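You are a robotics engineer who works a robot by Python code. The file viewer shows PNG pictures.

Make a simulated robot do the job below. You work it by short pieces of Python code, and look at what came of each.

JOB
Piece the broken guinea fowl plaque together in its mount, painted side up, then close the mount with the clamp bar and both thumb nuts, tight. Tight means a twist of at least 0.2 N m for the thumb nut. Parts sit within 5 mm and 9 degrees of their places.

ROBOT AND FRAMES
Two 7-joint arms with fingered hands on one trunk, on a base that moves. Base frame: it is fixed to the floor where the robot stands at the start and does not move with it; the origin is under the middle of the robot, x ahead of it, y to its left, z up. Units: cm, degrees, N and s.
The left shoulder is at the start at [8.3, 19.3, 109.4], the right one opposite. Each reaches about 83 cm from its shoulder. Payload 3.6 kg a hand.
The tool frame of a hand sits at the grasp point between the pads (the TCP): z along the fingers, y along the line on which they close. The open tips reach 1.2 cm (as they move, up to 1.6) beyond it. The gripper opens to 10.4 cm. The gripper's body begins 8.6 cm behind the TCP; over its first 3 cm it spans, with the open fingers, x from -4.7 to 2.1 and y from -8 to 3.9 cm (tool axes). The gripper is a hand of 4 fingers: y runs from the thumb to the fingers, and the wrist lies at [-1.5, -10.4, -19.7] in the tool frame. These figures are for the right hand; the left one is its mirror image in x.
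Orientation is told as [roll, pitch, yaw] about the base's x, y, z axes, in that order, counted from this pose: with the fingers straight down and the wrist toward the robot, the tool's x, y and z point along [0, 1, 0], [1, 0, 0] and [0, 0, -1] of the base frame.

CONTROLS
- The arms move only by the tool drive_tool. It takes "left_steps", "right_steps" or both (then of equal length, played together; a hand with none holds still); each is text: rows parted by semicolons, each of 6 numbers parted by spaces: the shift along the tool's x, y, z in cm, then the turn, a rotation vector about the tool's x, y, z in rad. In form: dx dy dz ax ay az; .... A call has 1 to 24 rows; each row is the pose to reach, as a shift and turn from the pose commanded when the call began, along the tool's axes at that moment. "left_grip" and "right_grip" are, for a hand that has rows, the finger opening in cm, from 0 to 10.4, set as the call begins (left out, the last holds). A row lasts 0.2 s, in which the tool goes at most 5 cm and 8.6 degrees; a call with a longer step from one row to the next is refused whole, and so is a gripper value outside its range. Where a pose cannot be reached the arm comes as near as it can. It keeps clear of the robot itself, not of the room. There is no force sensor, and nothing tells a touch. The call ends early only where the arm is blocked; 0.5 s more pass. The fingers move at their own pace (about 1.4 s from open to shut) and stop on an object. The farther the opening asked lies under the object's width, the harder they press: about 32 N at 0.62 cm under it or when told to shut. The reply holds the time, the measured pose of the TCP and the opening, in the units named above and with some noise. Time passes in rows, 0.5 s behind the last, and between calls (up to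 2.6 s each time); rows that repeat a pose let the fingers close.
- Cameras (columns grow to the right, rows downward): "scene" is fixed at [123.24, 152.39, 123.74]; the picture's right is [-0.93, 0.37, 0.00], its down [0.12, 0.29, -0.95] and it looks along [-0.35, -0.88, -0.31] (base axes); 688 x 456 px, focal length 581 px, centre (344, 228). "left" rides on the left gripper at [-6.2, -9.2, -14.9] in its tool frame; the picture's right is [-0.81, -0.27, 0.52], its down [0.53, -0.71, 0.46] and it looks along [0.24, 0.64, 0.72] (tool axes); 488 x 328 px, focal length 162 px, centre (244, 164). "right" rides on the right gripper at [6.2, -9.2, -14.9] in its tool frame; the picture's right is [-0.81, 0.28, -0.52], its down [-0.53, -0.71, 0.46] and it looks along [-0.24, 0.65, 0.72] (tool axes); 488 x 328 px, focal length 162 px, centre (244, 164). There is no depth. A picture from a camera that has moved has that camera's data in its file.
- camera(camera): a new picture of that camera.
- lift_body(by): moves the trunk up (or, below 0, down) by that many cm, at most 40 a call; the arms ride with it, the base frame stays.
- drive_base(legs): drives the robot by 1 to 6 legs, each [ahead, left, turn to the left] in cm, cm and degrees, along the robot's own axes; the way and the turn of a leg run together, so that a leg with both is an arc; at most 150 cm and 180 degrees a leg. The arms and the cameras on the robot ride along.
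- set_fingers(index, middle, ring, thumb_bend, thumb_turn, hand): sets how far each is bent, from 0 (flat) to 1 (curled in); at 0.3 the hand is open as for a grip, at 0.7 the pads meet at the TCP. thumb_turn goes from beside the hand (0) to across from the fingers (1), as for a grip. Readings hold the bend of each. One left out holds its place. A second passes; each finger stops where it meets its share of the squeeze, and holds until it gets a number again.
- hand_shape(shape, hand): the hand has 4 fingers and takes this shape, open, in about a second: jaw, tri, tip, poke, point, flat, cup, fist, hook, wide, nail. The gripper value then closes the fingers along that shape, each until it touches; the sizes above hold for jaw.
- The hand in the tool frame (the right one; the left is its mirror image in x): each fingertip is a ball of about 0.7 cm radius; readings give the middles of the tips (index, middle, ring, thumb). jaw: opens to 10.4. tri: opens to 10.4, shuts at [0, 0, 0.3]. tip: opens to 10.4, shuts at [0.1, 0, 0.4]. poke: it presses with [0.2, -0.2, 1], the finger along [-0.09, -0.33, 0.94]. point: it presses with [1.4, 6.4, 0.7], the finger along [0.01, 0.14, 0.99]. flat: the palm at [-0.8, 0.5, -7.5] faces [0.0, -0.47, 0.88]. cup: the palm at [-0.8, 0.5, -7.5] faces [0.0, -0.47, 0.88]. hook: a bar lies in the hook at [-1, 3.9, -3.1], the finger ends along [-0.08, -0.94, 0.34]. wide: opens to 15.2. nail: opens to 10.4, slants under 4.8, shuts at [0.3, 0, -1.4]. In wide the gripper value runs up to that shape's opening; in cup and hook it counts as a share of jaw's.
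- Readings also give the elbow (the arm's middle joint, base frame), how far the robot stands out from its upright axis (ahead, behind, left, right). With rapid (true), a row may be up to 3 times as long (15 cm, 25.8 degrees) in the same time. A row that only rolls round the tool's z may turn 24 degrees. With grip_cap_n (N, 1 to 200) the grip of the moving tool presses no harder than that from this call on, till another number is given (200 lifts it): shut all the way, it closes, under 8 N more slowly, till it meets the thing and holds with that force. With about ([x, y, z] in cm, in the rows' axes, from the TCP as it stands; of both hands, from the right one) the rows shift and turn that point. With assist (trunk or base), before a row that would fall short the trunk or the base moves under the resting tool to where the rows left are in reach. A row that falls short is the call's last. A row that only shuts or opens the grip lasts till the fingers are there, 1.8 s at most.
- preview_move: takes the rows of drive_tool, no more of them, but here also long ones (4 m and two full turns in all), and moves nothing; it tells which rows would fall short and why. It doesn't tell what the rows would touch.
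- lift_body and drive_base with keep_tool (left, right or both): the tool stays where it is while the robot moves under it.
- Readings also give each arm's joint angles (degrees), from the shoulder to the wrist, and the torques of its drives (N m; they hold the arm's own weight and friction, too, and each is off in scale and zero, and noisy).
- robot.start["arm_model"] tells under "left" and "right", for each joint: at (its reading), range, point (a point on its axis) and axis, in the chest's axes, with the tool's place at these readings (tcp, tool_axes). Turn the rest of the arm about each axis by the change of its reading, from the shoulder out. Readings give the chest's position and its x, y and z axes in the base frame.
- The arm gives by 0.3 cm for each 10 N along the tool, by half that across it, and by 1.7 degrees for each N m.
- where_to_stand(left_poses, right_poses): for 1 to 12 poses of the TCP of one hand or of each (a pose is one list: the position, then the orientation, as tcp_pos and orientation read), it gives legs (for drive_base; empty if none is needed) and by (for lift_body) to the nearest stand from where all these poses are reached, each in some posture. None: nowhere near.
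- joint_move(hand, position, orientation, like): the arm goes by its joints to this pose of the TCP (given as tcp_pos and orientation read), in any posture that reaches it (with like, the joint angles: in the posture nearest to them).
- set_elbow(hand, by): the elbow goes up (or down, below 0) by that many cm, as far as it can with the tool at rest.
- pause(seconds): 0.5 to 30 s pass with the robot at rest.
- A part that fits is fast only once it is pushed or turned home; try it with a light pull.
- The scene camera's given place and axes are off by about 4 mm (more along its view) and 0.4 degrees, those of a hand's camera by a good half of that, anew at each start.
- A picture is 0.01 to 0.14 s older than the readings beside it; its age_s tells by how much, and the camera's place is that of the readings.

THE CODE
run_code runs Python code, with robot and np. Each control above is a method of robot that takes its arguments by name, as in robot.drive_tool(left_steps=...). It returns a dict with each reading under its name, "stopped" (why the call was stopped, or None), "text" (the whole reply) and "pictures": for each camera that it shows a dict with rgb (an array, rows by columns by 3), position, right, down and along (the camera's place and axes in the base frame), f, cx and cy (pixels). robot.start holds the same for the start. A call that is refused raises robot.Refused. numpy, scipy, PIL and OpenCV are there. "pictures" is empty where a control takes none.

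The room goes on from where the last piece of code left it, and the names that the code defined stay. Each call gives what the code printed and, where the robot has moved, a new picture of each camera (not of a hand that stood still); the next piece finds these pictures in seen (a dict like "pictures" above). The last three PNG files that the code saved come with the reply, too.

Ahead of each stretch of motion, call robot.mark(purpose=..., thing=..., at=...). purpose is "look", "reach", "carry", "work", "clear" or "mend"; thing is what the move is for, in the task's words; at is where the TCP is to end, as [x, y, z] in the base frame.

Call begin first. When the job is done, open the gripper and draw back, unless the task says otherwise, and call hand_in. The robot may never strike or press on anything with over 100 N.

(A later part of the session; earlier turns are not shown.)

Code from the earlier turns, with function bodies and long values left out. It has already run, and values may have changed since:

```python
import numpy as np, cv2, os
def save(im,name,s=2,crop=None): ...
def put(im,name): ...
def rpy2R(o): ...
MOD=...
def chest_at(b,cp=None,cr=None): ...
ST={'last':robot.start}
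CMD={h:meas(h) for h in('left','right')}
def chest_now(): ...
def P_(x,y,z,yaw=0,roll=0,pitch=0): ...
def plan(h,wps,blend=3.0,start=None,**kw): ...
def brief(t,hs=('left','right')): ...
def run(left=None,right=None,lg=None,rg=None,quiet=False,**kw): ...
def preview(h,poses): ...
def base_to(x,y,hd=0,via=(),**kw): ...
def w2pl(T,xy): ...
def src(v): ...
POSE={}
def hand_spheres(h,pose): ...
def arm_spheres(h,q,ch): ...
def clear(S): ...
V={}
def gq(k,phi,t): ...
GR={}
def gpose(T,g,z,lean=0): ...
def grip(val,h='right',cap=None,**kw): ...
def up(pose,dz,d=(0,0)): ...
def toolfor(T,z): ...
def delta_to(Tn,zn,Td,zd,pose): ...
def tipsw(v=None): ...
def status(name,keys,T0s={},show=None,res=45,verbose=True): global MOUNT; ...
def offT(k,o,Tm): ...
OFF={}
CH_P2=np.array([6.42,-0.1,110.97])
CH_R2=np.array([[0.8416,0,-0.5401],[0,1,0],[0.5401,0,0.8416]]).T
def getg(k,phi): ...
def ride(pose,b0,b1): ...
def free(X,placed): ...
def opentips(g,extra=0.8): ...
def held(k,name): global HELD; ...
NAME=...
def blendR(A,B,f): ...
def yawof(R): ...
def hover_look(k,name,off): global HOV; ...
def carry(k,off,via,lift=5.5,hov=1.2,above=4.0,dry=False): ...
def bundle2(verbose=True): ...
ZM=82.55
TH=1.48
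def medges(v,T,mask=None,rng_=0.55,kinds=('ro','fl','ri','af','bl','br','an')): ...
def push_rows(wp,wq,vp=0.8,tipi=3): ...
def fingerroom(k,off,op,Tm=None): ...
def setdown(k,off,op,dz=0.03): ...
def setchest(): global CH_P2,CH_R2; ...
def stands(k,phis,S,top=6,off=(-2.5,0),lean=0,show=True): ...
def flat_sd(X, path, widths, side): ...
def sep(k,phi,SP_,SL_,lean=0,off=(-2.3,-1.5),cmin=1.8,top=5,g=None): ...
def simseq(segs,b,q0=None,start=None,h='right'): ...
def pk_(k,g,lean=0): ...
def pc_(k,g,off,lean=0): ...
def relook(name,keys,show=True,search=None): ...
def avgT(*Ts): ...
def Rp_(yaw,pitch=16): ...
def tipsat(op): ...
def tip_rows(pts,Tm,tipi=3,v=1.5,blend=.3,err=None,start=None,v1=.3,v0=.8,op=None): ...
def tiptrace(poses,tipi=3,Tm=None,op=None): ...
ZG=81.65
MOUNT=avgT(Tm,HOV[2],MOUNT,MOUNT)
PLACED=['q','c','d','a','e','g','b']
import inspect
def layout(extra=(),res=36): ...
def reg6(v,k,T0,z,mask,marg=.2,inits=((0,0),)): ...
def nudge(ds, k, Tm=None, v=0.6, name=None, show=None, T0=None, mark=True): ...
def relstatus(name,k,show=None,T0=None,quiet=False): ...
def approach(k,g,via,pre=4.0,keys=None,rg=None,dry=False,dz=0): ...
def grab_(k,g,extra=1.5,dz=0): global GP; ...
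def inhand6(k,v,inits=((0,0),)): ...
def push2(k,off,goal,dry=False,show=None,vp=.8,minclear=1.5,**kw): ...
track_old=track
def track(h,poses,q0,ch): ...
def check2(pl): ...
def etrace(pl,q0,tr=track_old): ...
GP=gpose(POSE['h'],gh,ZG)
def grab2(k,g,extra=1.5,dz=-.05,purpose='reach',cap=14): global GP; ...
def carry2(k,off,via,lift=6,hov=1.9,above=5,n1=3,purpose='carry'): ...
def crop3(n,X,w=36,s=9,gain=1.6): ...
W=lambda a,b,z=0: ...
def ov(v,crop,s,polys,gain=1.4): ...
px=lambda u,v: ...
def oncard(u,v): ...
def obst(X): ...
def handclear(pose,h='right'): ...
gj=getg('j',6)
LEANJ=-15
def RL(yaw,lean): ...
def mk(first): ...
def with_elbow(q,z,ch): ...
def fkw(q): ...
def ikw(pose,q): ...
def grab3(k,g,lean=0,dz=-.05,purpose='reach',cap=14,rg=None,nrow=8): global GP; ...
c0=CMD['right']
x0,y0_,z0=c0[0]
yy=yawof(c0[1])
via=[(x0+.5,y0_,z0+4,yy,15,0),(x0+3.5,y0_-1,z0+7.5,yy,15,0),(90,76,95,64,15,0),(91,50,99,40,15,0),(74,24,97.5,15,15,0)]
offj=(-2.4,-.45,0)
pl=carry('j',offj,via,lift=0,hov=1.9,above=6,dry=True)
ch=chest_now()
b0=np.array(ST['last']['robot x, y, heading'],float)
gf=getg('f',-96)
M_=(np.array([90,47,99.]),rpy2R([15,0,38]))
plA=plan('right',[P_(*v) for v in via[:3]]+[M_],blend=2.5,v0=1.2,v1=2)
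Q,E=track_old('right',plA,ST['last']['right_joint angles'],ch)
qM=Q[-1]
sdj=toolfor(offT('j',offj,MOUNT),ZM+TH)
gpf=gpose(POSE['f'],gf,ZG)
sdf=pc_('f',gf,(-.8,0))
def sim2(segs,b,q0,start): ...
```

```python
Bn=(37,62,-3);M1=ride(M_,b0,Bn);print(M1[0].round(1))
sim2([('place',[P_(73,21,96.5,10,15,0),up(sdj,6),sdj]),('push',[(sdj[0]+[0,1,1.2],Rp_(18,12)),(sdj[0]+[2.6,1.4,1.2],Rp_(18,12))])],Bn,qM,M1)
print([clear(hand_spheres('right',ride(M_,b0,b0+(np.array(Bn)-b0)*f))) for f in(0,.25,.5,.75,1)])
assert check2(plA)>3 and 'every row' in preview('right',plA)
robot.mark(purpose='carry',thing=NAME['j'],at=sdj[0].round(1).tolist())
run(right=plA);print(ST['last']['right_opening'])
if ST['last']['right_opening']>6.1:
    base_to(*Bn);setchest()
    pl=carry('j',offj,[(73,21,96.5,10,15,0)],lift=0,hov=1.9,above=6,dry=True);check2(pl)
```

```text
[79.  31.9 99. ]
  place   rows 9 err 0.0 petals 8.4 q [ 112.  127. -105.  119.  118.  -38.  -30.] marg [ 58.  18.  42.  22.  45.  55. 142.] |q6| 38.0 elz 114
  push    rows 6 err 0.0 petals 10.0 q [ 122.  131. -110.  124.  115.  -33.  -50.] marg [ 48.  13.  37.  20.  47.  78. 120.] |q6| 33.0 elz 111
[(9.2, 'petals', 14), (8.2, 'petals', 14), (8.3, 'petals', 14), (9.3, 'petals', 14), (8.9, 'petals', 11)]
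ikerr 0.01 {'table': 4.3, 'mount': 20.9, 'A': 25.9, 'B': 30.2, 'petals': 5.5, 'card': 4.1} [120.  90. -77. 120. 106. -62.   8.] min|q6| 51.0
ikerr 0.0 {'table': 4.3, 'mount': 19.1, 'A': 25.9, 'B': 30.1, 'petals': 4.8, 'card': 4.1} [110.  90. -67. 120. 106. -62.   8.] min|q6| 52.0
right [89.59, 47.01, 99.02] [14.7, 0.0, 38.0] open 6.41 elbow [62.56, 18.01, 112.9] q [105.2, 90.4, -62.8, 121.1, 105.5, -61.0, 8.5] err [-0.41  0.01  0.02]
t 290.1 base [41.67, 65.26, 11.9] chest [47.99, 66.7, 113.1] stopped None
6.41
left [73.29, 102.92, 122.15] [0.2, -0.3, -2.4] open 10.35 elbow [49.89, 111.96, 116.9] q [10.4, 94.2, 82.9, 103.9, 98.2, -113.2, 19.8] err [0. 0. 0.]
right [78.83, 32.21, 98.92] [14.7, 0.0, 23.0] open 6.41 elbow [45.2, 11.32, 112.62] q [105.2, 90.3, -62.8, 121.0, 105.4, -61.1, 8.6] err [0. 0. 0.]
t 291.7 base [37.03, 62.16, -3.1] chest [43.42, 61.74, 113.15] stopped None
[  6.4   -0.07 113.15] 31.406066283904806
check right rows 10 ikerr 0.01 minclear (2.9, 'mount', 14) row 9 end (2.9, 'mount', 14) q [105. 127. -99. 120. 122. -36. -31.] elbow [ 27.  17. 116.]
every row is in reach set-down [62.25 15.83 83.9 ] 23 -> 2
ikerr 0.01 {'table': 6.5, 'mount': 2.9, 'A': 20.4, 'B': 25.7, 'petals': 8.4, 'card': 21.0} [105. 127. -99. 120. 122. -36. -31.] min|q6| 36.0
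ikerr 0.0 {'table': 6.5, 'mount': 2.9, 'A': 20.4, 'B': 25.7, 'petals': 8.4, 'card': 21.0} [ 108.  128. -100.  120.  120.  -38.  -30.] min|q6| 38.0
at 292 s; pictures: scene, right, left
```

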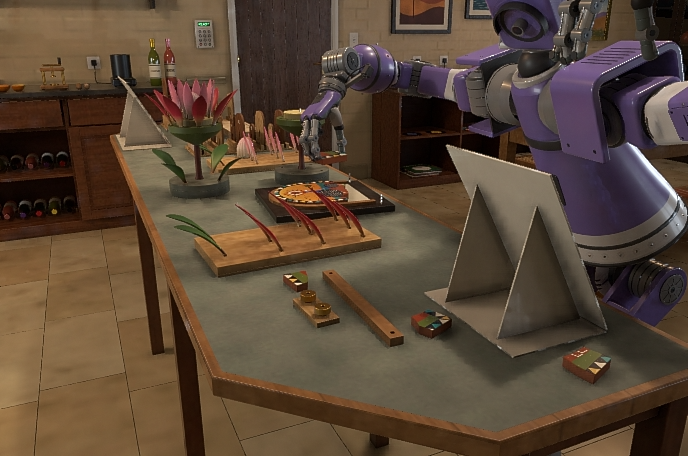

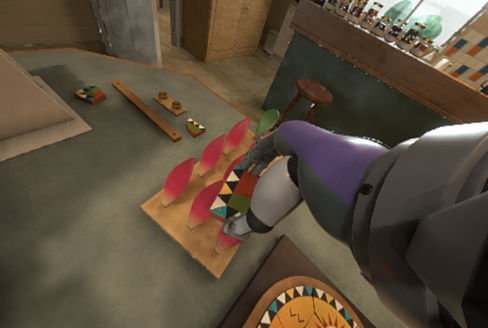

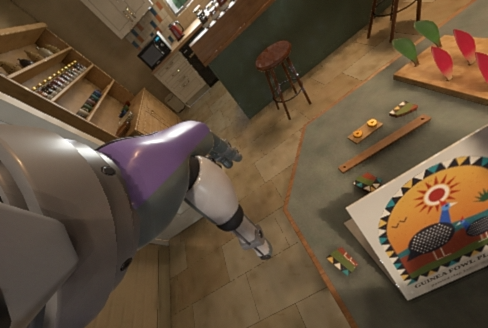

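```python
carry('j',offj,[(73,21,96.5,10,15,0)],lift=0,hov=1.9,above=6);x6,bot=inhand6('j',V['jh']);print((bot[:,2]-ZM).round(2),ST['last']['right_fingertips'])
```

```text
check right rows 10 ikerr 0.01 minclear (2.9, 'mount', 14) row 9 end (2.9, 'mount', 14) q [105. 127. -99. 120. 122. -36. -31.] elbow [ 27.  17. 116.]
every row is in reach set-down [62.25 15.83 83.9 ] 23 -> 2
right [62.15, 15.71, 85.87] [15.1, 0.4, 2.6] open 5.9 elbow [26.26, 17.04, 115.07] q [108.6, 127.9, -99.5, 119.2, 120.8, -39.4, -29.8] err [-0.1  -0.12  0.07]
t 294.1 base [37.02, 62.15, -3.1] chest [43.43, 61.81, 112.68] stopped None
mount [60.68  8.25 -3.2 ] {'ro': (63, 0.01), 'bl': (59, -0.0)}
hover: pred [-2.53 -0.46  0.22] seen [-2.67 -0.69  0.4 ] 0.099 height 1.97 opening 5.9 want (-2.4, -0.45, 0)
    d [-0.08  0.09 -0.11] 0.05 was (0.02, 0.1, 0.3)
    e [-0.    0.08  1.42] 0.08 was (0.08, 0, 1.3)
pred [62.25 15.81] -3.0 86.0
0.026 [ 62.34  15.6   -3.33  85.92 -13.93   2.46]
[1.22 1.75 2.26 2.61 2.45 1.52] [[0.88, 3.62, 0.43], [-0.99, 3.99, 0.37], [-2.47, -0.44, -6.65], [0.01, -3.84, 0.28]]
at 294 s; pictures: scene, right, t.png
```

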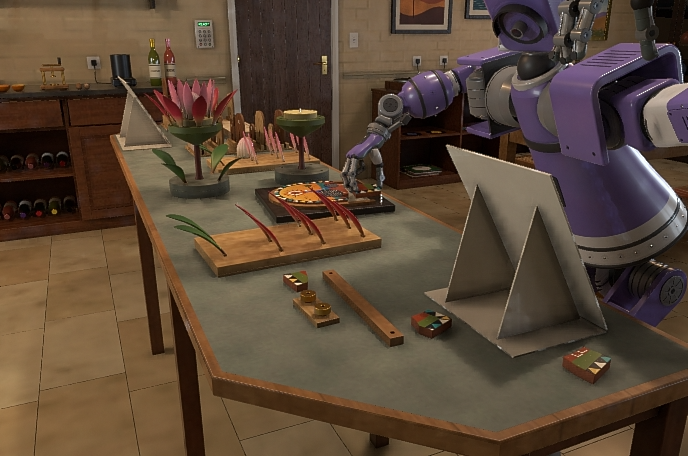

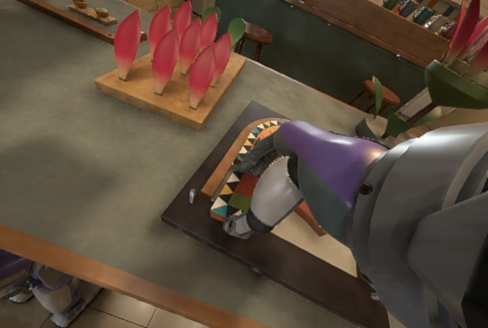

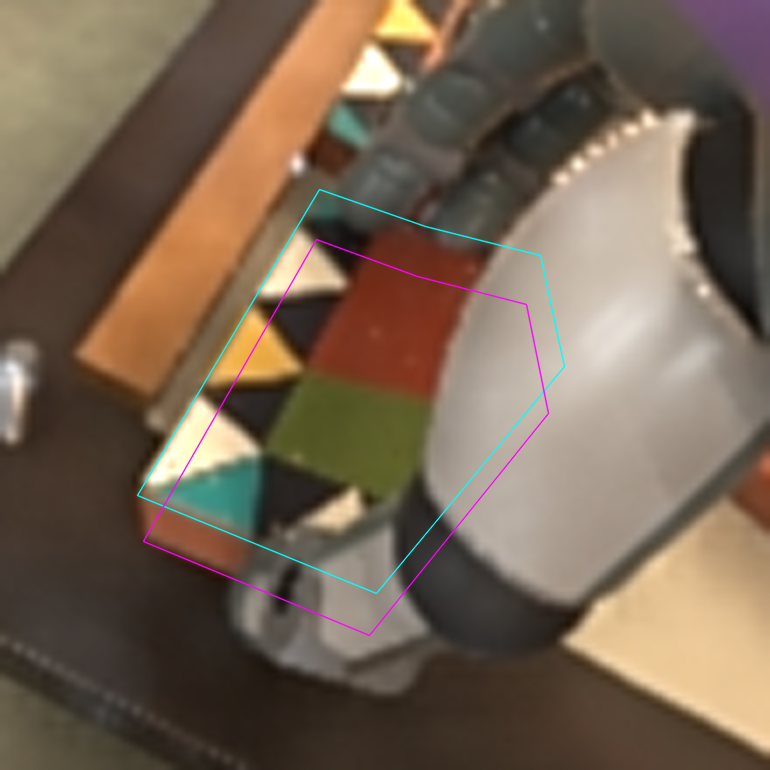

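```python
robot.mark(purpose='carry',thing=NAME['j'],at=[62.3,16.1,83.9])
c0=CMD['right'];run(right=plan('right',[up(c0,-.6,(0.05,.28)),up(c0,-1.88,(0.05,.3))],v=.6,v1=.35,blend=.3),quiet=True);brief(None,['right']);grip(7.6,quiet=True)
Tm,o=status('js','j',{'j':(-2.55,-.5,0)},show=(-6,12,-2,14));print('tips',np.c_[w2pl(Tm,tipsw()[:,:2]),tipsw()[:,2]-ZM][[3,0,1]].round(2).tolist())
oj=o['j'][0]
pl=push2('j',oj,(0.1,.02,0),dry=True,hop=False,yaw=12,pitch=11,over=.18)
```

```text
right [62.29, 15.93, 84.37] [15.1, -0.6, 2.6] open 5.91 elbow [26.39, 16.64, 114.51] q [109.5, 127.0, -103.0, 118.9, 120.6, -36.5, -31.6] err [-0.01 -0.2   0.45]
t 295.2 base [37.01, 62.15, -3.1] chest [43.5, 61.85, 112.88] stopped None
tips [[0.82, 4.67, 0.42], [-0.92, 4.46, 0.47], [-2.5, -0.71, -5.61], [-0.08, -4.65, 0.33]]
mount [60.48  8.26 -3.12] {'ro': (63, 0.0), 'bl': (59, -0.0)}
j [-2.22 -0.56 -0.22] 0.038
tips [[-3.32, 7.35, 1.11], [5.86, 9.17, 1.29], [5.82, 7.49, 0.79]]
push j ball [-2.93  6.44] -> [-0.43  7.04] contact angle -14 thumb now [-3.44  7.34] err [-0.03 -0.06  0.03]
check right rows 11 ikerr 0.02 minclear (0.8, 'mount', 14) row 3 end (0.8, 'mount', 14) q [ 100.  126. -102.  125.  133.  -18.  -61.] elbow [ 28.  16. 117.]
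every row is in reach
{'table': 4.4, 'mount': 0.8, 'A': 21.3, 'B': 27.5, 'petals': 10.0, 'card': 20.9}
[[-3.4, 7.4, 1.0], [5.7, 9.6, 1.5], [5.7, 7.9, 1.1]]
[[-3.4, 7.4, 0.9], [5.5, 10.1, 1.9], [5.6, 8.4, 1.6]]
[[-3.4, 7.4, 0.9], [5.3, 10.6, 2.3], [5.5, 8.9, 2.1]]
[[-3.4, 7.4, 0.8], [5.1, 11.0, 2.5], [5.4, 9.3, 2.4]]
[[-3.2, 6.4, 0.8], [5.2, 10.0, 2.5], [5.6, 8.3, 2.4]]
[[-2.6, 6.6, 0.8], [5.9, 10.2, 2.5], [6.2, 8.5, 2.4]]
[[-1.8, 6.8, 0.8], [6.6, 10.4, 2.5], [7.0, 8.7, 2.4]]
[[-1.2, 6.9, 0.8], [7.3, 10.5, 2.5], [7.6, 8.8, 2.4]]
[[-0.7, 7.0, 0.8], [7.8, 10.7, 2.5], [8.1, 8.9, 2.4]]
[[-0.4, 7.1, 0.8], [8.1, 10.7, 2.5], [8.4, 9.0, 2.4]]
[[-0.4, 7.1, 0.8], [8.1, 10.7, 2.5], [8.4, 9.0, 2.4]]
at 297 s; pictures: scene, right, o1.png
```

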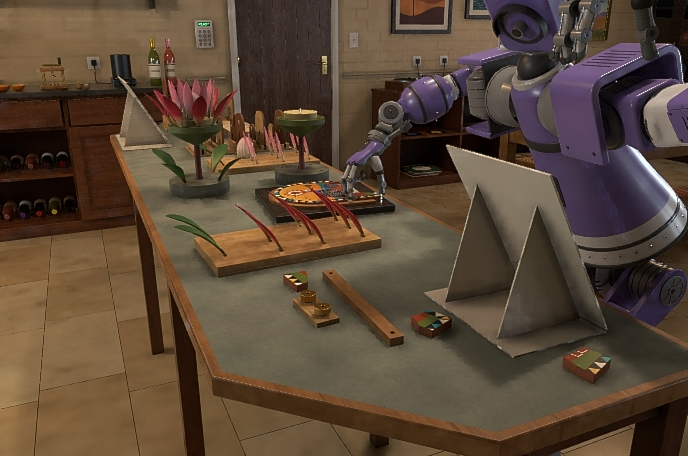

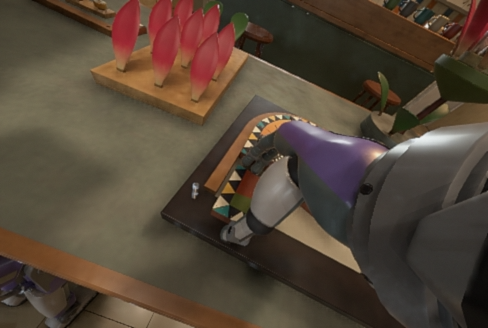

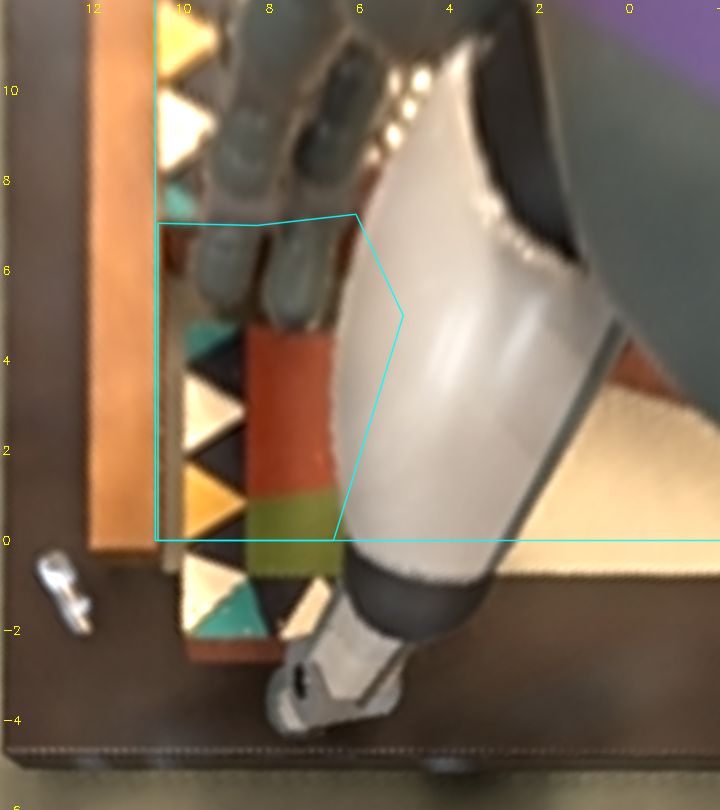

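```python
Tr,o=push2('j',oj,(0.1,.02,0),hop=False,yaw=15,pitch=11,over=.18,e=.2,vp=.7)
```

```text
push j ball [-2.93  6.64] -> [-0.43  7.25] contact angle -14 thumb now [-3.44  7.34] err [-0.03 -0.06  0.03]
check right rows 11 ikerr 0.02 minclear (0.8, 'mount', 14) row 3 end (0.8, 'mount', 14) q [ 100.  126. -102.  124.  136.  -21.  -65.] elbow [ 28.  16. 117.]
every row is in reach
{'table': 4.4, 'mount': 0.8, 'A': 21.2, 'B': 27.9, 'petals': 9.6, 'card': 20.9}
right [64.86, 17.05, 84.62] [0.3, -11.0, 17.1] open 7.53 elbow [25.46, 17.4, 112.06] q [117.5, 129.1, -108.5, 123.9, 116.4, -30.4, -49.1] err [-0.07 -0.06  0.04]
t 299.1 base [37.02, 62.15, -3.1] chest [43.56, 61.87, 112.73] stopped None
mount [60.65  8.25 -3.12] {'ro': (27, 0.01), 'bl': (40, -0.01)}
frame from neighbours [60.61  8.33 -3.27]
  b rel [ 0.13  0.02 -0.83] rim [ 0.07  0.06 -0.98] 0.1 was [ 0.12  0.05 -0.8 ]
  m rel [-0.04  0.07  0.62] rim [-0.09  0.11  0.47] 0.09 was [-0.04  0.07  0.9 ]
  i rel [0.15 0.   2.54] rim [0.09 0.05 2.39] 0.18 was [ 0.18 -0.07  2.2 ]
  n rel [ 0.23  0.   -0.47] rim [ 0.16  0.06 -0.62] 0.05 was [ 0.25  0.02 -0.4 ]
  h rel [ 0.05 -0.02  0.63] rim [0.01 0.03 0.47] 0.14 was [ 0.04 -0.02  0.6 ]
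  p rel [ 0.25 -0.05  2.05] rim [0.19 0.02 1.9 ] 0.12 was [ 0.22 -0.02  1.4 ]
  j rel [ 0.13  0.02 -0.43] rim [ 0.1   0.09 -0.59] 0.03 was [9 9 9]
thumb [-0.45  7.42] 0.92
at 299 s; pictures: scene, right, o1.png
```

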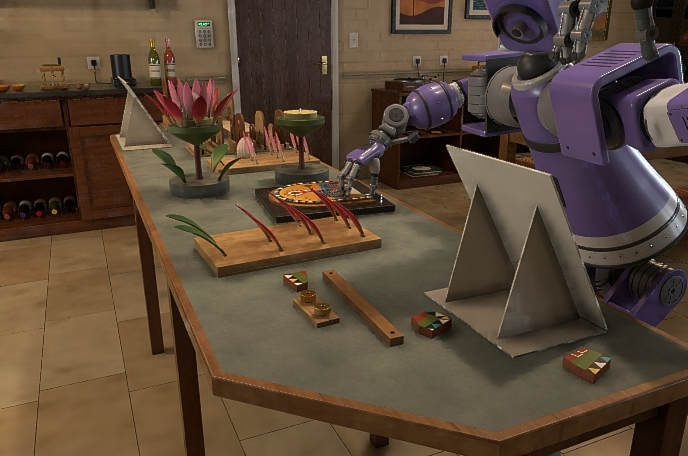

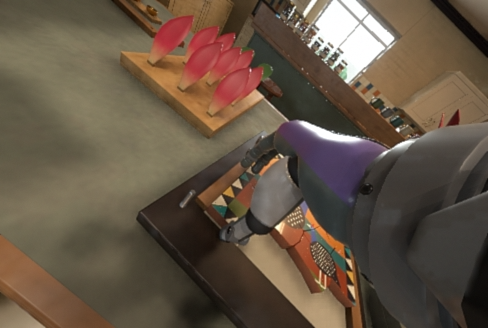

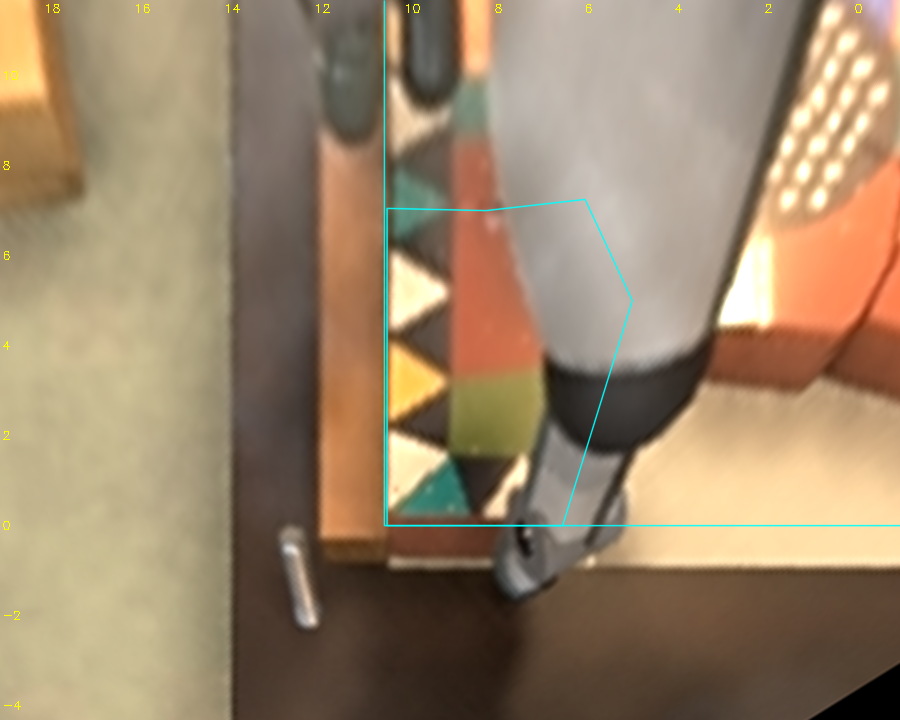

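```python
PLACED.append('j');OFF['j']=(.13,.03,-.4);OFF['p']=(.23,-.03,1.7)
c0=CMD['right'];ch=chest_now();gpf=gpose(POSE['f'],gf,ZG);q0=np.array(ST['last']['right_joint angles'],float)
put(layout([(gf['tips'][[0,1,2,0]],(255,0,0)),(getg('f',-90)['tips'][[0,1,2,0]],(0,0,255))])[600:],'o1.png')
for mid in([P_(70,19,96,25),P_(84,36,99,55)],[P_(72,18,96,20),P_(86,32,99,35)],[P_(70,18,97,35),P_(84,38,100,80)]):
    pl=plan('right',[up(c0,.3,(-.4,0)),up(c0,4,(-.5,0))]+mid+[up(gpf,15),up(gpf,4.5),gpf],blend=2.2,v0=1.0,v1=1.0,acc=1.5);etrace(pl,q0);print()
```

```text
0 [65. 17. 86.] [ 117.  131. -105.  125.  117.  -33.  -48.] [ 25.  18. 112.] (18.4, 'mount', 0) 0.0
   3 [70. 20. 96.] [104. 116. -71. 123. 113. -54. -26.] [ 32.  14. 116.] (20.8, 'table', 7) 0.0
   6 [79. 30. 98.] [103.  90. -60. 119. 107. -65. -19.] [ 46.  11. 112.] (20.8, 'table', 7) 0.0
   9 [86. 41. 98.] [108.  61. -60. 106. 103. -75. -23.] [ 60.  16. 109.] (17.6, 'petals', 1) 0.0
   12 [92. 53. 97.] [111.  34. -64.  84. 103. -80. -40.] [ 71.  26. 108.] (13.4, 'petals', 2) 0.0
   15 [95. 58. 88.] [106.  23. -68.  69. 100. -77. -55.] [ 73.  31. 105.] (7.4, 'petals', 2) 0.0
   18 [95. 58. 82.] [100.  22. -70.  66.  98. -72. -60.] [ 72.  32. 101.] (2.5, 'petals', 2) 0.0
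   18 [95. 58. 82.] [100.  22. -70.  66.  98. -72. -60.] [ 72.  32. 101.] (2.5, 'petals', 2) 0.0

   0 [65. 17. 86.] [ 117.  131. -105.  125.  117.  -33.  -48.] [ 25.  18. 112.] (18.4, 'mount', 0) 0.0
   3 [71. 18. 95.] [103. 116. -72. 122. 110. -50. -21.] [ 33.  14. 116.] (20.8, 'table', 7) 0.0
   6 [81. 27. 98.] [100.  91. -57. 117.  99. -63.  -6.] [ 45.  11. 112.] (20.8, 'table', 7) 0.0
   9 [88. 37. 99.] [105.  66. -56. 107.  94. -73.  -9.] [ 58.  14. 109.] (18.0, 'mount', 4) 0.0
   12 [91. 47. 98.] [108.  46. -59.  95.  97. -78. -25.] [ 66.  21. 107.] (14.1, 'petals', 2) 0.0
   15 [94. 57. 96.] [111.  23. -63.  71. 101. -84. -48.] [ 73.  31. 108.] (11.8, 'petals', 4) 0.0
   18 [95. 58. 85.] [101.  22. -66.  68.  97. -76. -57.] [ 72.  32. 102.] (4.7, 'petals', 2) 0.0
   20 [95. 58. 82.] [ 98.  21. -67.  66.  96. -74. -60.] [ 72.  32. 101.] (2.2, 'petals', 2) 0.0

   0 [65. 17. 86.] [ 117.  131. -105.  125.  117.  -33.  -48.] [ 25.  18. 112.] (18.4, 'mount', 0) 0.0
   3 [69. 18. 96.] [110. 117. -77. 118. 119. -58. -39.] [ 32.  14. 115.] (20.8, 'table', 7) 0.0
   6 [76. 27. 98.] [110.  93. -67. 114. 118. -71. -38.] [ 44.  11. 113.] (20.8, 'table', 7) 0.0
   9 [ 84.  37. 100.] [114.  65. -65. 102. 116. -81. -44.] [ 58.  15. 111.] (19.7, 'petals', 1) 0.0
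   12 [90. 49. 98.] [115.  42. -69.  88. 111. -80. -44.] [ 68.  22. 110.] (15.1, 'petals', 2) 0.0
   15 [95. 58. 92.] [113.  24. -73.  70. 107. -77. -53.] [ 73.  31. 108.] (11.0, 'petals', 2) 0.0
   18 [95. 58. 83.] [104.  23. -75.  67. 104. -70. -60.] [ 72.  32. 103.] (4.2, 'petals', 2) 0.0
   19 [95. 58. 82.] [103.  23. -76.  66. 103. -69. -61.] [ 72.  32. 103.] (3.2, 'petals', 2) 0.0
at 299 s; pictures: o1.png
```

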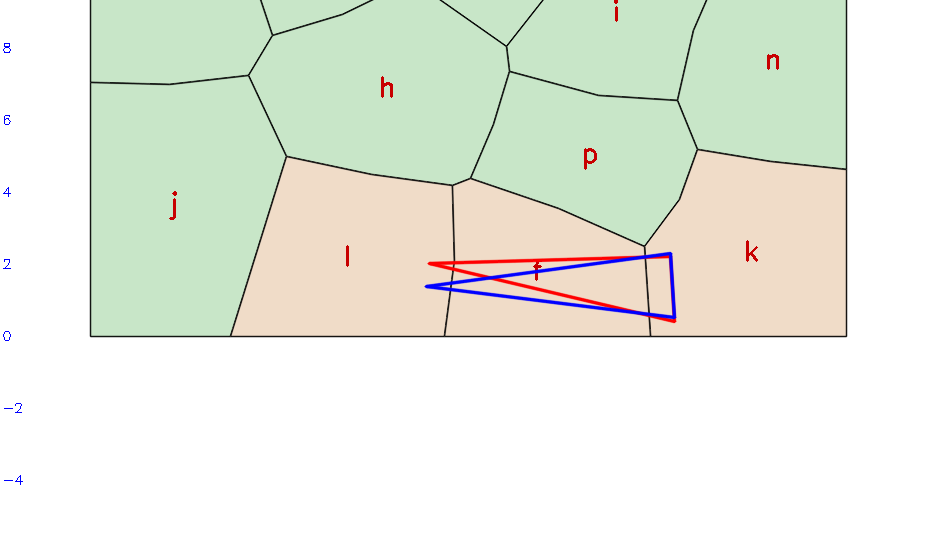

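```python
for phi in(84,87,90):
    for t in(-.3,0,.3):
        g=gq('f',phi,t)
        if g: print(phi,t,round(g['cost']),g['ang'],g['tips'].round(2).tolist(),(free(opentips(g,.6)[0],PLACED)-.7).round(2))
gf2=gq('f',87,0);gpf2=gpose(POSE['f'],gf2,ZG);sdf2=pc_('f',gf2,(-.8,0));B=tuple(ST['last']['robot x, y, heading']);setchest()
q,cur=sim2([('reachf',[up(c0,.3,(-.4,0)),up(c0,4,(-.5,0)),P_(71,18,96,15),P_(88,36,99,-10),P_(95,54,97,-60),up(gpf2,4.5),gpf2]),('carryf',[up(gpf2,6),P_(94,53,97,-55),P_(88,36,99,-5),P_(74,16,97,50),sdf2[0],sdf2[1]]),('slide',[up(sdf2[1],0,(.8,0))])],B,q0,c0)
q,cur=sim2([('reachf',[up(c0,.3,(-.4,0)),up(c0,4,(-.5,0)),P_(70,18,97,35),P_(84,38,100,80),up(gpf,15),up(gpf,4.5),gpf]),('carryf',[up(gpf,14),P_(90,40,98,10),P_(78,18,97,-65),sdf[0],sdf[1]])],B,q0,c0)
```

```text
84 -0.3 13 [ 9. -2.  7.] [[1.73, -5.64], [1.54, 1.18], [3.32, 1.13]] [0.67 2.05 0.25]
84 0 12 [ 9. -2.  7.] [[1.42, -5.66], [1.24, 1.22], [3.02, 1.12]] [0.86 2.34 0.54]
84 0.3 13 [ 9. -2.  7.] [[1.12, -5.67], [0.95, 1.26], [2.72, 1.11]] [1.09 2.64 0.84]
87 -0.3 10 [ 6. -5.  4.] [[1.92, -5.63], [1.38, 1.2], [3.16, 1.13]] [0.49 2.22 0.43]
87 0 9 [ 6. -5.  4.] [[1.62, -5.65], [1.08, 1.24], [2.85, 1.12]] [0.69 2.52 0.73]
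87 0.3 10 [ 6. -5.  4.] [[1.32, -5.67], [0.78, 1.28], [2.55, 1.11]] [0.93 2.82 1.03]
90 -0.3 9 [ 3. -8.  1.] [[2.11, -5.62], [1.21, 1.22], [2.99, 1.12]] [0.4  2.41 0.62]
90 0 8 [ 3. -8.  1.] [[1.81, -5.64], [0.91, 1.26], [2.69, 1.11]] [0.61 2.71 0.92]
90 0.3 9 [ 3. -8.  1.] [[1.51, -5.66], [0.61, 1.3], [2.39, 1.11]] [0.82 3.01 1.23]
[  6.55   0.07 112.73] 31.641319353181306
  reachf  rows 21 err 0.0 petals 4.1 q [ 113.   -2.  -98.   60.   65. -109.  142.] marg [43. 16. 43. 14. 47.  1. 30.] |q6| 34.0 elz 107
  carryf  rows 25 err 0.0 petals 4.1 q [ 128.  102. -110.   76.  126.  -92. -117.] marg [35. 22. 37. 21. 38.  1. 30.] |q6| 64.0 elz 110
  slide   rows 1 err 0.0 A 4.1 q [ 128.  101. -111.   75.  126.  -92. -116.] marg [42. 46. 36. 69. 38. 23. 56.] |q6| 92.0 elz 110
  reachf  rows 19 err 0.0 petals 2.7 q [103.  23. -76.  66. 103. -69. -61.] marg [ 53.  16.  43.  19.  45.  34. 111.] |q6| 34.0 elz 103
  carryf  rows 31 err 0.0 petals 4.7 q [110. 111. -99. 127.  48. -89. 119.] marg [48. 35. 48. 13. 57. 11. 53.] |q6| 65.0 elz 113
at 299 s; pictures: none, as the robot has not moved
```

```python
gf2=gq('f',88,0.15);gpf2=gpose(POSE['f'],gf2,ZG)
viaf=[up(c0,.3,(-.4,0)),up(c0,4,(-.5,0)),P_(71,18,96,15),P_(87,36,99,0),P_(93.5,55,96.5,-45)]
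pl=plan('right',viaf+[up(gpf2,4.5),gpf2],blend=2.2,v0=1.0,v1=1.0,acc=1.5);etrace(pl,q0);check2(pl);print(preview('right',pl)[:300])
```

```text
0 [65. 17. 86.] [ 117.  131. -105.  125.  117.  -33.  -48.] [ 25.  18. 112.] (18.4, 'mount', 0) 0.0
   3 [71. 18. 96.] [ 99. 117. -68. 125. 106. -48. -11.] [ 32.  14. 117.] (20.8, 'table', 7) 0.0
   6 [80. 28. 98.] [ 92.  90. -48. 129.  79. -68.  32.] [ 46.  11. 112.] (20.8, 'table', 7) 0.0
   9 [88. 39. 99.] [101.  56. -52. 122.  58. -97.  58.] [ 62.  17. 107.] (15.7, 'mount', 4) 0.0
   12 [91. 49. 97.] [ 112.   31.  -68.  110.   48. -114.   90.] [ 71.  27. 108.] (12.9, 'petals', 4) 0.0
   15 [94. 56. 94.] [ 122.   13.  -87.   89.   59. -114.  119.] [ 75.  37. 112.] (13.2, 'card', 0) 0.0
   18 [94. 57. 88.] [ 118.    2.  -94.   69.   64. -114.  137.] [ 76.  43. 110.] (10.4, 'card', 1) 0.0
   21 [95. 58. 82.] [ 112.   -2.  -96.   60.   62. -110.  141.] [ 75.  45. 106.] (8.6, 'petals', 2) 0.0
   21 [95. 58. 82.] [ 112.   -2.  -96.   60.   62. -110.  141.] [ 75.  45. 106.] (8.6, 'petals', 2) 0.0
ikerr 0.02 {'table': 2.4, 'mount': 2.4, 'A': 22.7, 'B': 26.0, 'petals': 4.1, 'card': 10.0} [ 117.   -3. -105.   60.   71. -105.  143.] min|q6| 30.0
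ikerr 0.02 {'table': 2.4, 'mount': 2.4, 'A': 21.8, 'B': 26.0, 'petals': 4.1, 'card': 10.1} [ 112.   -2.  -96.   60.   62. -110.  141.] min|q6| 33.0
every row is in reach
right fingertips at the last pose, as now bent (base frame): [[95.9, 53.3, 81.3], [94.1, 53.1, 81.3], [91.9, 58.0, 87.3], [93.9, 62.2, 81.4]]
at 299 s; pictures: scene
```

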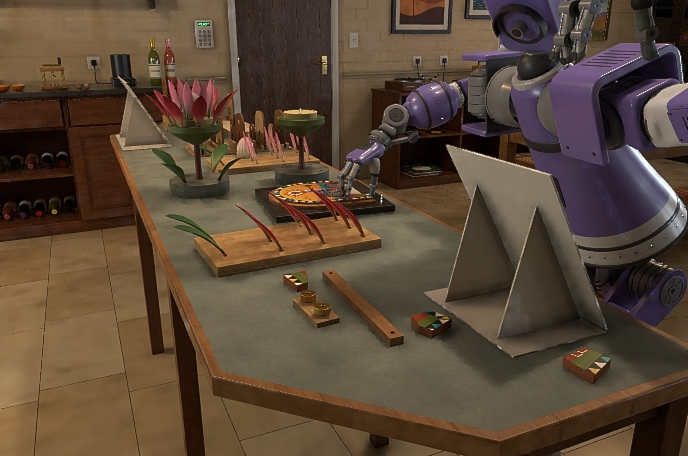

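```python
approach('f',gf2,viaf,pre=4.5,keys=['f'])
ch=chest_now();print(clear(arm_spheres('right',ST['last']['right_joint angles'],ch)[0][15:]))
T=grab3('f',gf2,0,dz=-.08)
save(np.clip(src(V['fg'])*1.3,0,255).astype(np.uint8),'s.png',2.5)
```

```text
check right rows 22 ikerr 0.02 minclear (2.3, 'mount', 14) row 0 end (4.5, 'petals', 9) q [ 124.   -2. -106.   63.   78. -107.  143.] elbow [ 76.  45. 112.]
every row is in reach
right [94.57, 57.48, 86.1] [0.2, -0.2, -83.1] open 7.6 elbow [75.58, 44.15, 111.21] q [121.9, -1.0, -102.6, 63.8, 73.9, -109.1, 142.8] err [-0.03 -0.24 -0.05]
t 304.1 base [37.02, 62.15, -3.1] chest [43.55, 61.79, 112.61] stopped None
f [  94.51   57.51 -170.88   81.92] 0.014 change [0.03 0.05 0.19]
(10.2, 'card', 1)
opening 4.71 width 5.45 [[0.94, 3.07, 0.36], [-0.93, 2.98, 0.39], [-2.46, -0.5, -6.39], [-0.03, -3.28, 0.26]] [0.51, 0.53, 1.0, 0.53, 1.0]
in hand [  94.38   57.58 -170.42   81.92] 0.022 moved [-0.13  0.07] 0.5 opening 4.71 tips z [0.85 0.77 0.74]
right [94.49, 57.74, 81.56] [0.2, -0.2, -83.0] open 4.71 elbow [75.51, 45.1, 107.89] q [116.5, -2.1, -102.6, 60.9, 69.3, -106.7, 142.9] err [-0.14 -0.03 -0.01]
t 308.0 base [37.02, 62.15, -3.1] chest [43.56, 61.8, 112.41] stopped None
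at 308 s; pictures: scene, right, o1.png, t.png, s.png
```

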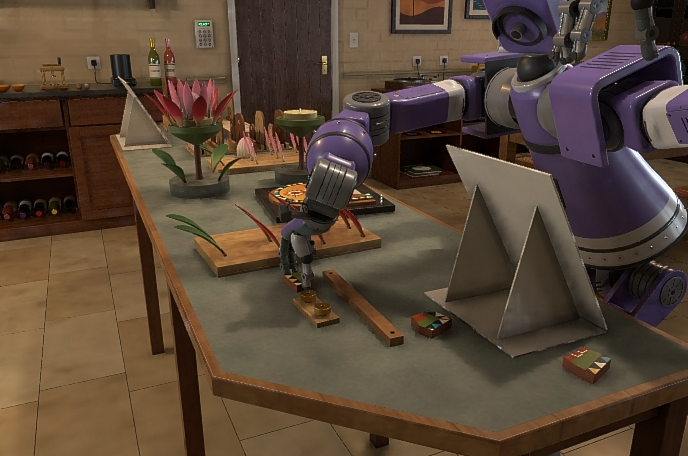

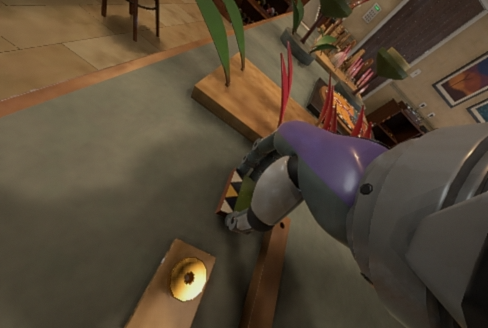

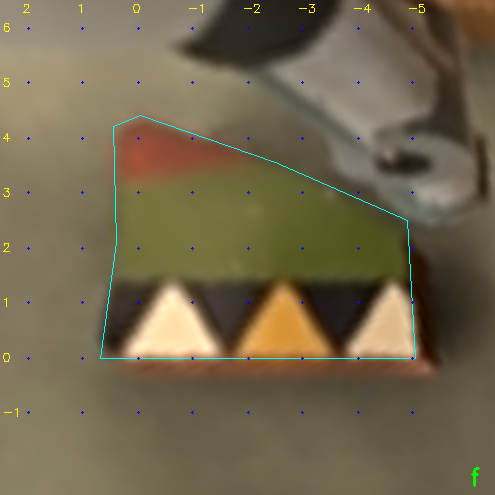

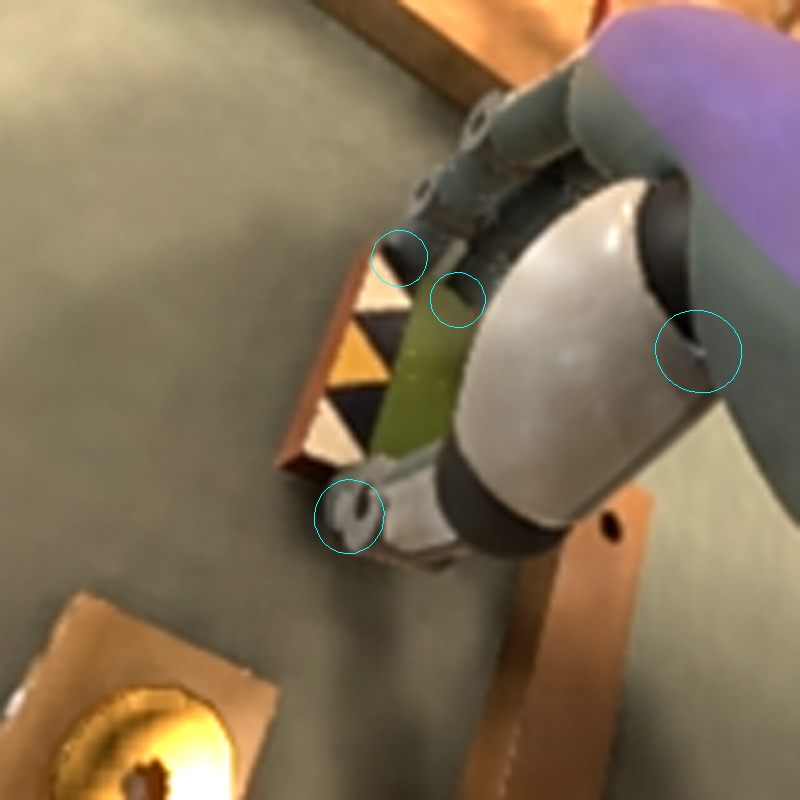

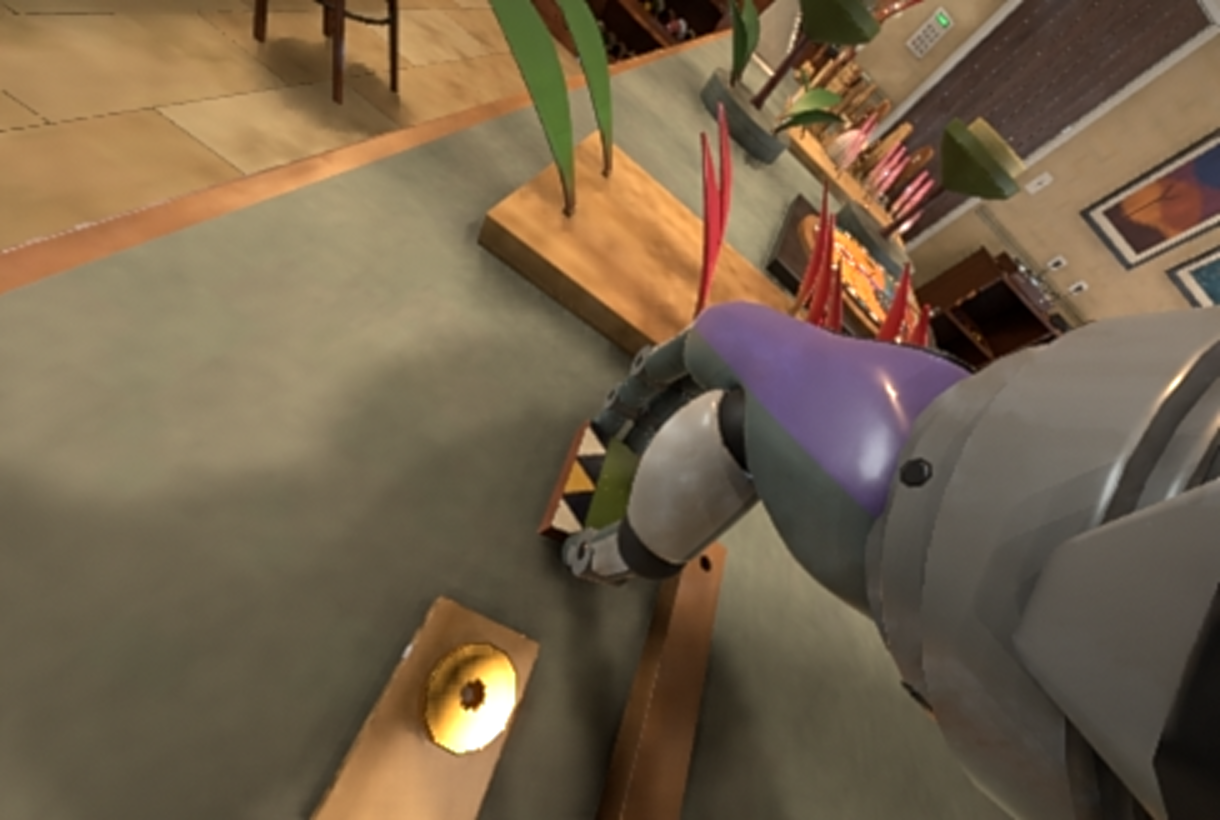

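```python
offf=(-.9,0,0);fingerroom('f',(0.2,0,0),5.8)
c0=CMD['right'];x0,y0_,z0=c0[0]
r_=carry2('f',offf,[(x0,y0_,z0+4,-81),(93.5,55,96.5,-45),(87,36,99,0),(73,16,97,50)],lift=0,above=6,n1=0)
x6,bot=inhand6('f',V['fh']);print((bot[:,2]-ZM).round(2),ST['last']['right_fingertips'])
```

```text
finger room [0.63 2.6  0.86] [[1.7, -5.9], [1.1, 1.6], [2.9, 1.5]] shard gap -0.08
check right rows 25 ikerr 0.02 minclear (2.8, 'mount', 14) row 24 end (2.8, 'mount', 14) q [ 107.  103.  -91.   78.  131.  -92. -117.] elbow [ 39.  12. 112.]
every row is in reach set-down [61.31  6.19 83.67] -83 -> 84
ikerr 0.02 {'table': 4.3, 'mount': 2.8, 'A': 5.3, 'B': 23.0, 'petals': 4.1, 'card': 9.9} [ 107.  103.  -91.   78.  131.  -92. -117.] min|q6| 64.0
ikerr 0.01 {'table': 4.3, 'mount': 2.8, 'A': 5.3, 'B': 23.0, 'petals': 4.1, 'card': 10.0} [ 136.  104. -111.   78.  122.  -98. -113.] min|q6| 65.0
right [61.18, 6.03, 85.64] [0.3, 0.1, 84.3] open 4.68 elbow [38.18, 11.78, 110.58] q [124.6, 103.4, -103.4, 77.5, 125.4, -95.2, -114.7] err [-0.13 -0.16  0.07]
t 314.0 base [37.02, 62.15, -3.1] chest [43.68, 61.8, 112.41] stopped None
mount [60.53  8.34 -3.05] {'ro': (40, -0.02), 'ri': (5, -0.15), 'af': (5, -0.01), 'bl': (14, -0.04)}
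hover: pred [-0.9  -0.14 -0.07] seen [-1.21 -0.3  -0.86] 0.012 height 1.97 opening 4.68 want (-0.9, 0, 0)
    q [ 0.06 -0.23 -1.93] 0.04 was (0.1, 0.03, 0)
    c [-0.02 -0.19 -0.23] 0.03 was (0.08, -0.02, 0.1)
    g [ 0.07 -0.28 -0.36] 0.02 was (0.12, -0.1, 0)
    b [ 0.09 -0.11 -0.71] 0.03 was (0.12, 0.05, -0.8)
    m [-0.06 -0.08  0.81] 0.04 was (-0.04, 0.07, 0.9)
    i [ 0.14 -0.11  2.53] 0.15 was (0.18, -0.07, 2.2)
    n [ 0.24 -0.13 -0.76] 0.03 was (0.25, 0.02, -0.4)
    p [ 0.26 -0.12  1.12] 0.07 was (0.23, -0.03, 1.7)
    j [0.09 0.28 5.18] 0.09 was (0.13, 0.03, -0.4)
pred [61.32  6.17] -3.1 86.0
0.012 [61.01  6.02 -3.96 85.98 -0.73  0.51]
[1.9  1.91 1.94 1.98 2.01 1.93 1.92] [[0.94, 3.07, 0.36], [-0.93, 2.98, 0.39], [-2.49, -0.41, -6.54], [-0.05, -3.27, 0.33]]
at 314 s; pictures: scene, right, t.png
```

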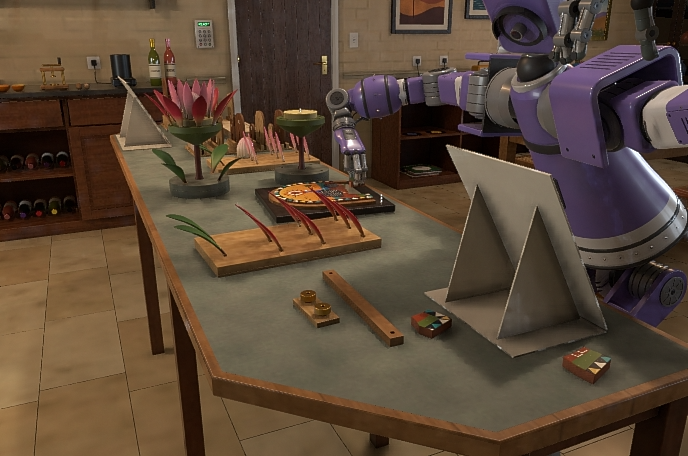

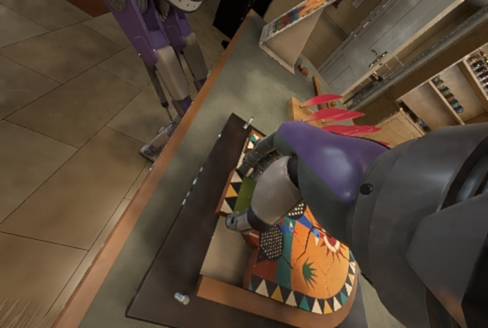

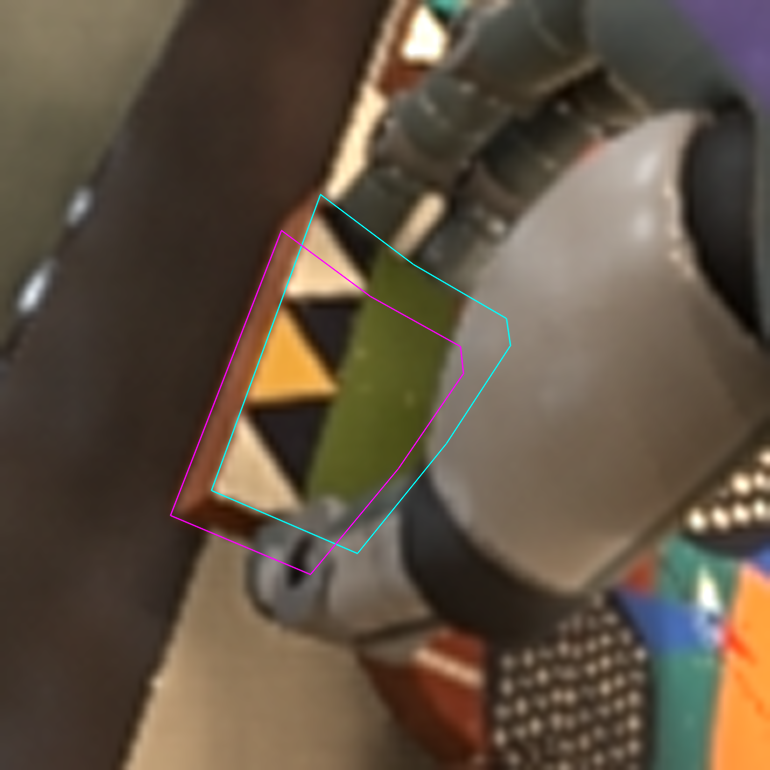

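```python
T,zc,Tm=HOV
tg=delta_to(T,zc,offT('f',(-.55,-.13,0),Tm),ZM+TH+.1,CMD['right'])
robot.mark(purpose='carry',thing=NAME['f'],at=tg[0].round(1).tolist())
run(right=plan('right',[up(tg,.5,(-.2,0)),tg],v=.8,v1=.4,blend=.4))
Tr,o=relstatus('fs','f',T0=(-.55,0,0),show=(-4,12,-12,10))
```

```text
right [61.83, 6.14, 83.69] [0.3, -0.1, 85.2] open 4.68 elbow [39.5, 11.59, 110.19] q [123.3, 101.2, -106.4, 75.9, 126.8, -92.3, -117.5] err [-0.14 -0.19 -0.01]
t 315.2 base [37.02, 62.15, -3.1] chest [43.67, 61.81, 112.41] stopped None
mount [60.7   8.46 -3.4 ] {'ro': (27, 0.06), 'ri': (6, 0.04), 'bl': (14, 0.07)}
frame from neighbours [60.61  8.26 -2.93]
  c rel [ 0.07 -0.05  0.13] rim [ 0.04 -0.09  0.6 ] 0.03 was [ 0.08 -0.02  0.1 ]
  g rel [ 0.14 -0.13 -0.09] rim [ 0.08 -0.2   0.38] 0.03 was [ 0.12 -0.1   0.  ]
  b rel [ 0.14  0.   -0.54] rim [ 0.12 -0.09 -0.07] 0.04 was [ 0.12  0.05 -0.8 ]
  m rel [-0.    0.08  0.9 ] rim [-0.08 -0.03  1.37] 0.03 was [-0.04  0.07  0.9 ]
  i rel [0.15 0.01 2.5 ] rim [ 0.11 -0.12  2.96] 0.16 was [ 0.18 -0.07  2.2 ]
  n rel [ 0.25 -0.03 -0.83] rim [ 0.24 -0.17 -0.37] 0.03 was [ 0.25  0.02 -0.4 ]
  j rel [ 0.1   0.05 -2.37] rim [-0.05 -0.12 -1.91] 0.07 was [ 0.13  0.03 -0.4 ]
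  f rel [-0.58  0.04  0.03] rim [-0.64 -0.16  0.5 ] 0.01 was [9 9 9]
thumb [ 1.27 -5.32] 0.8
at 315 s; pictures: scene, right, o1.png
```

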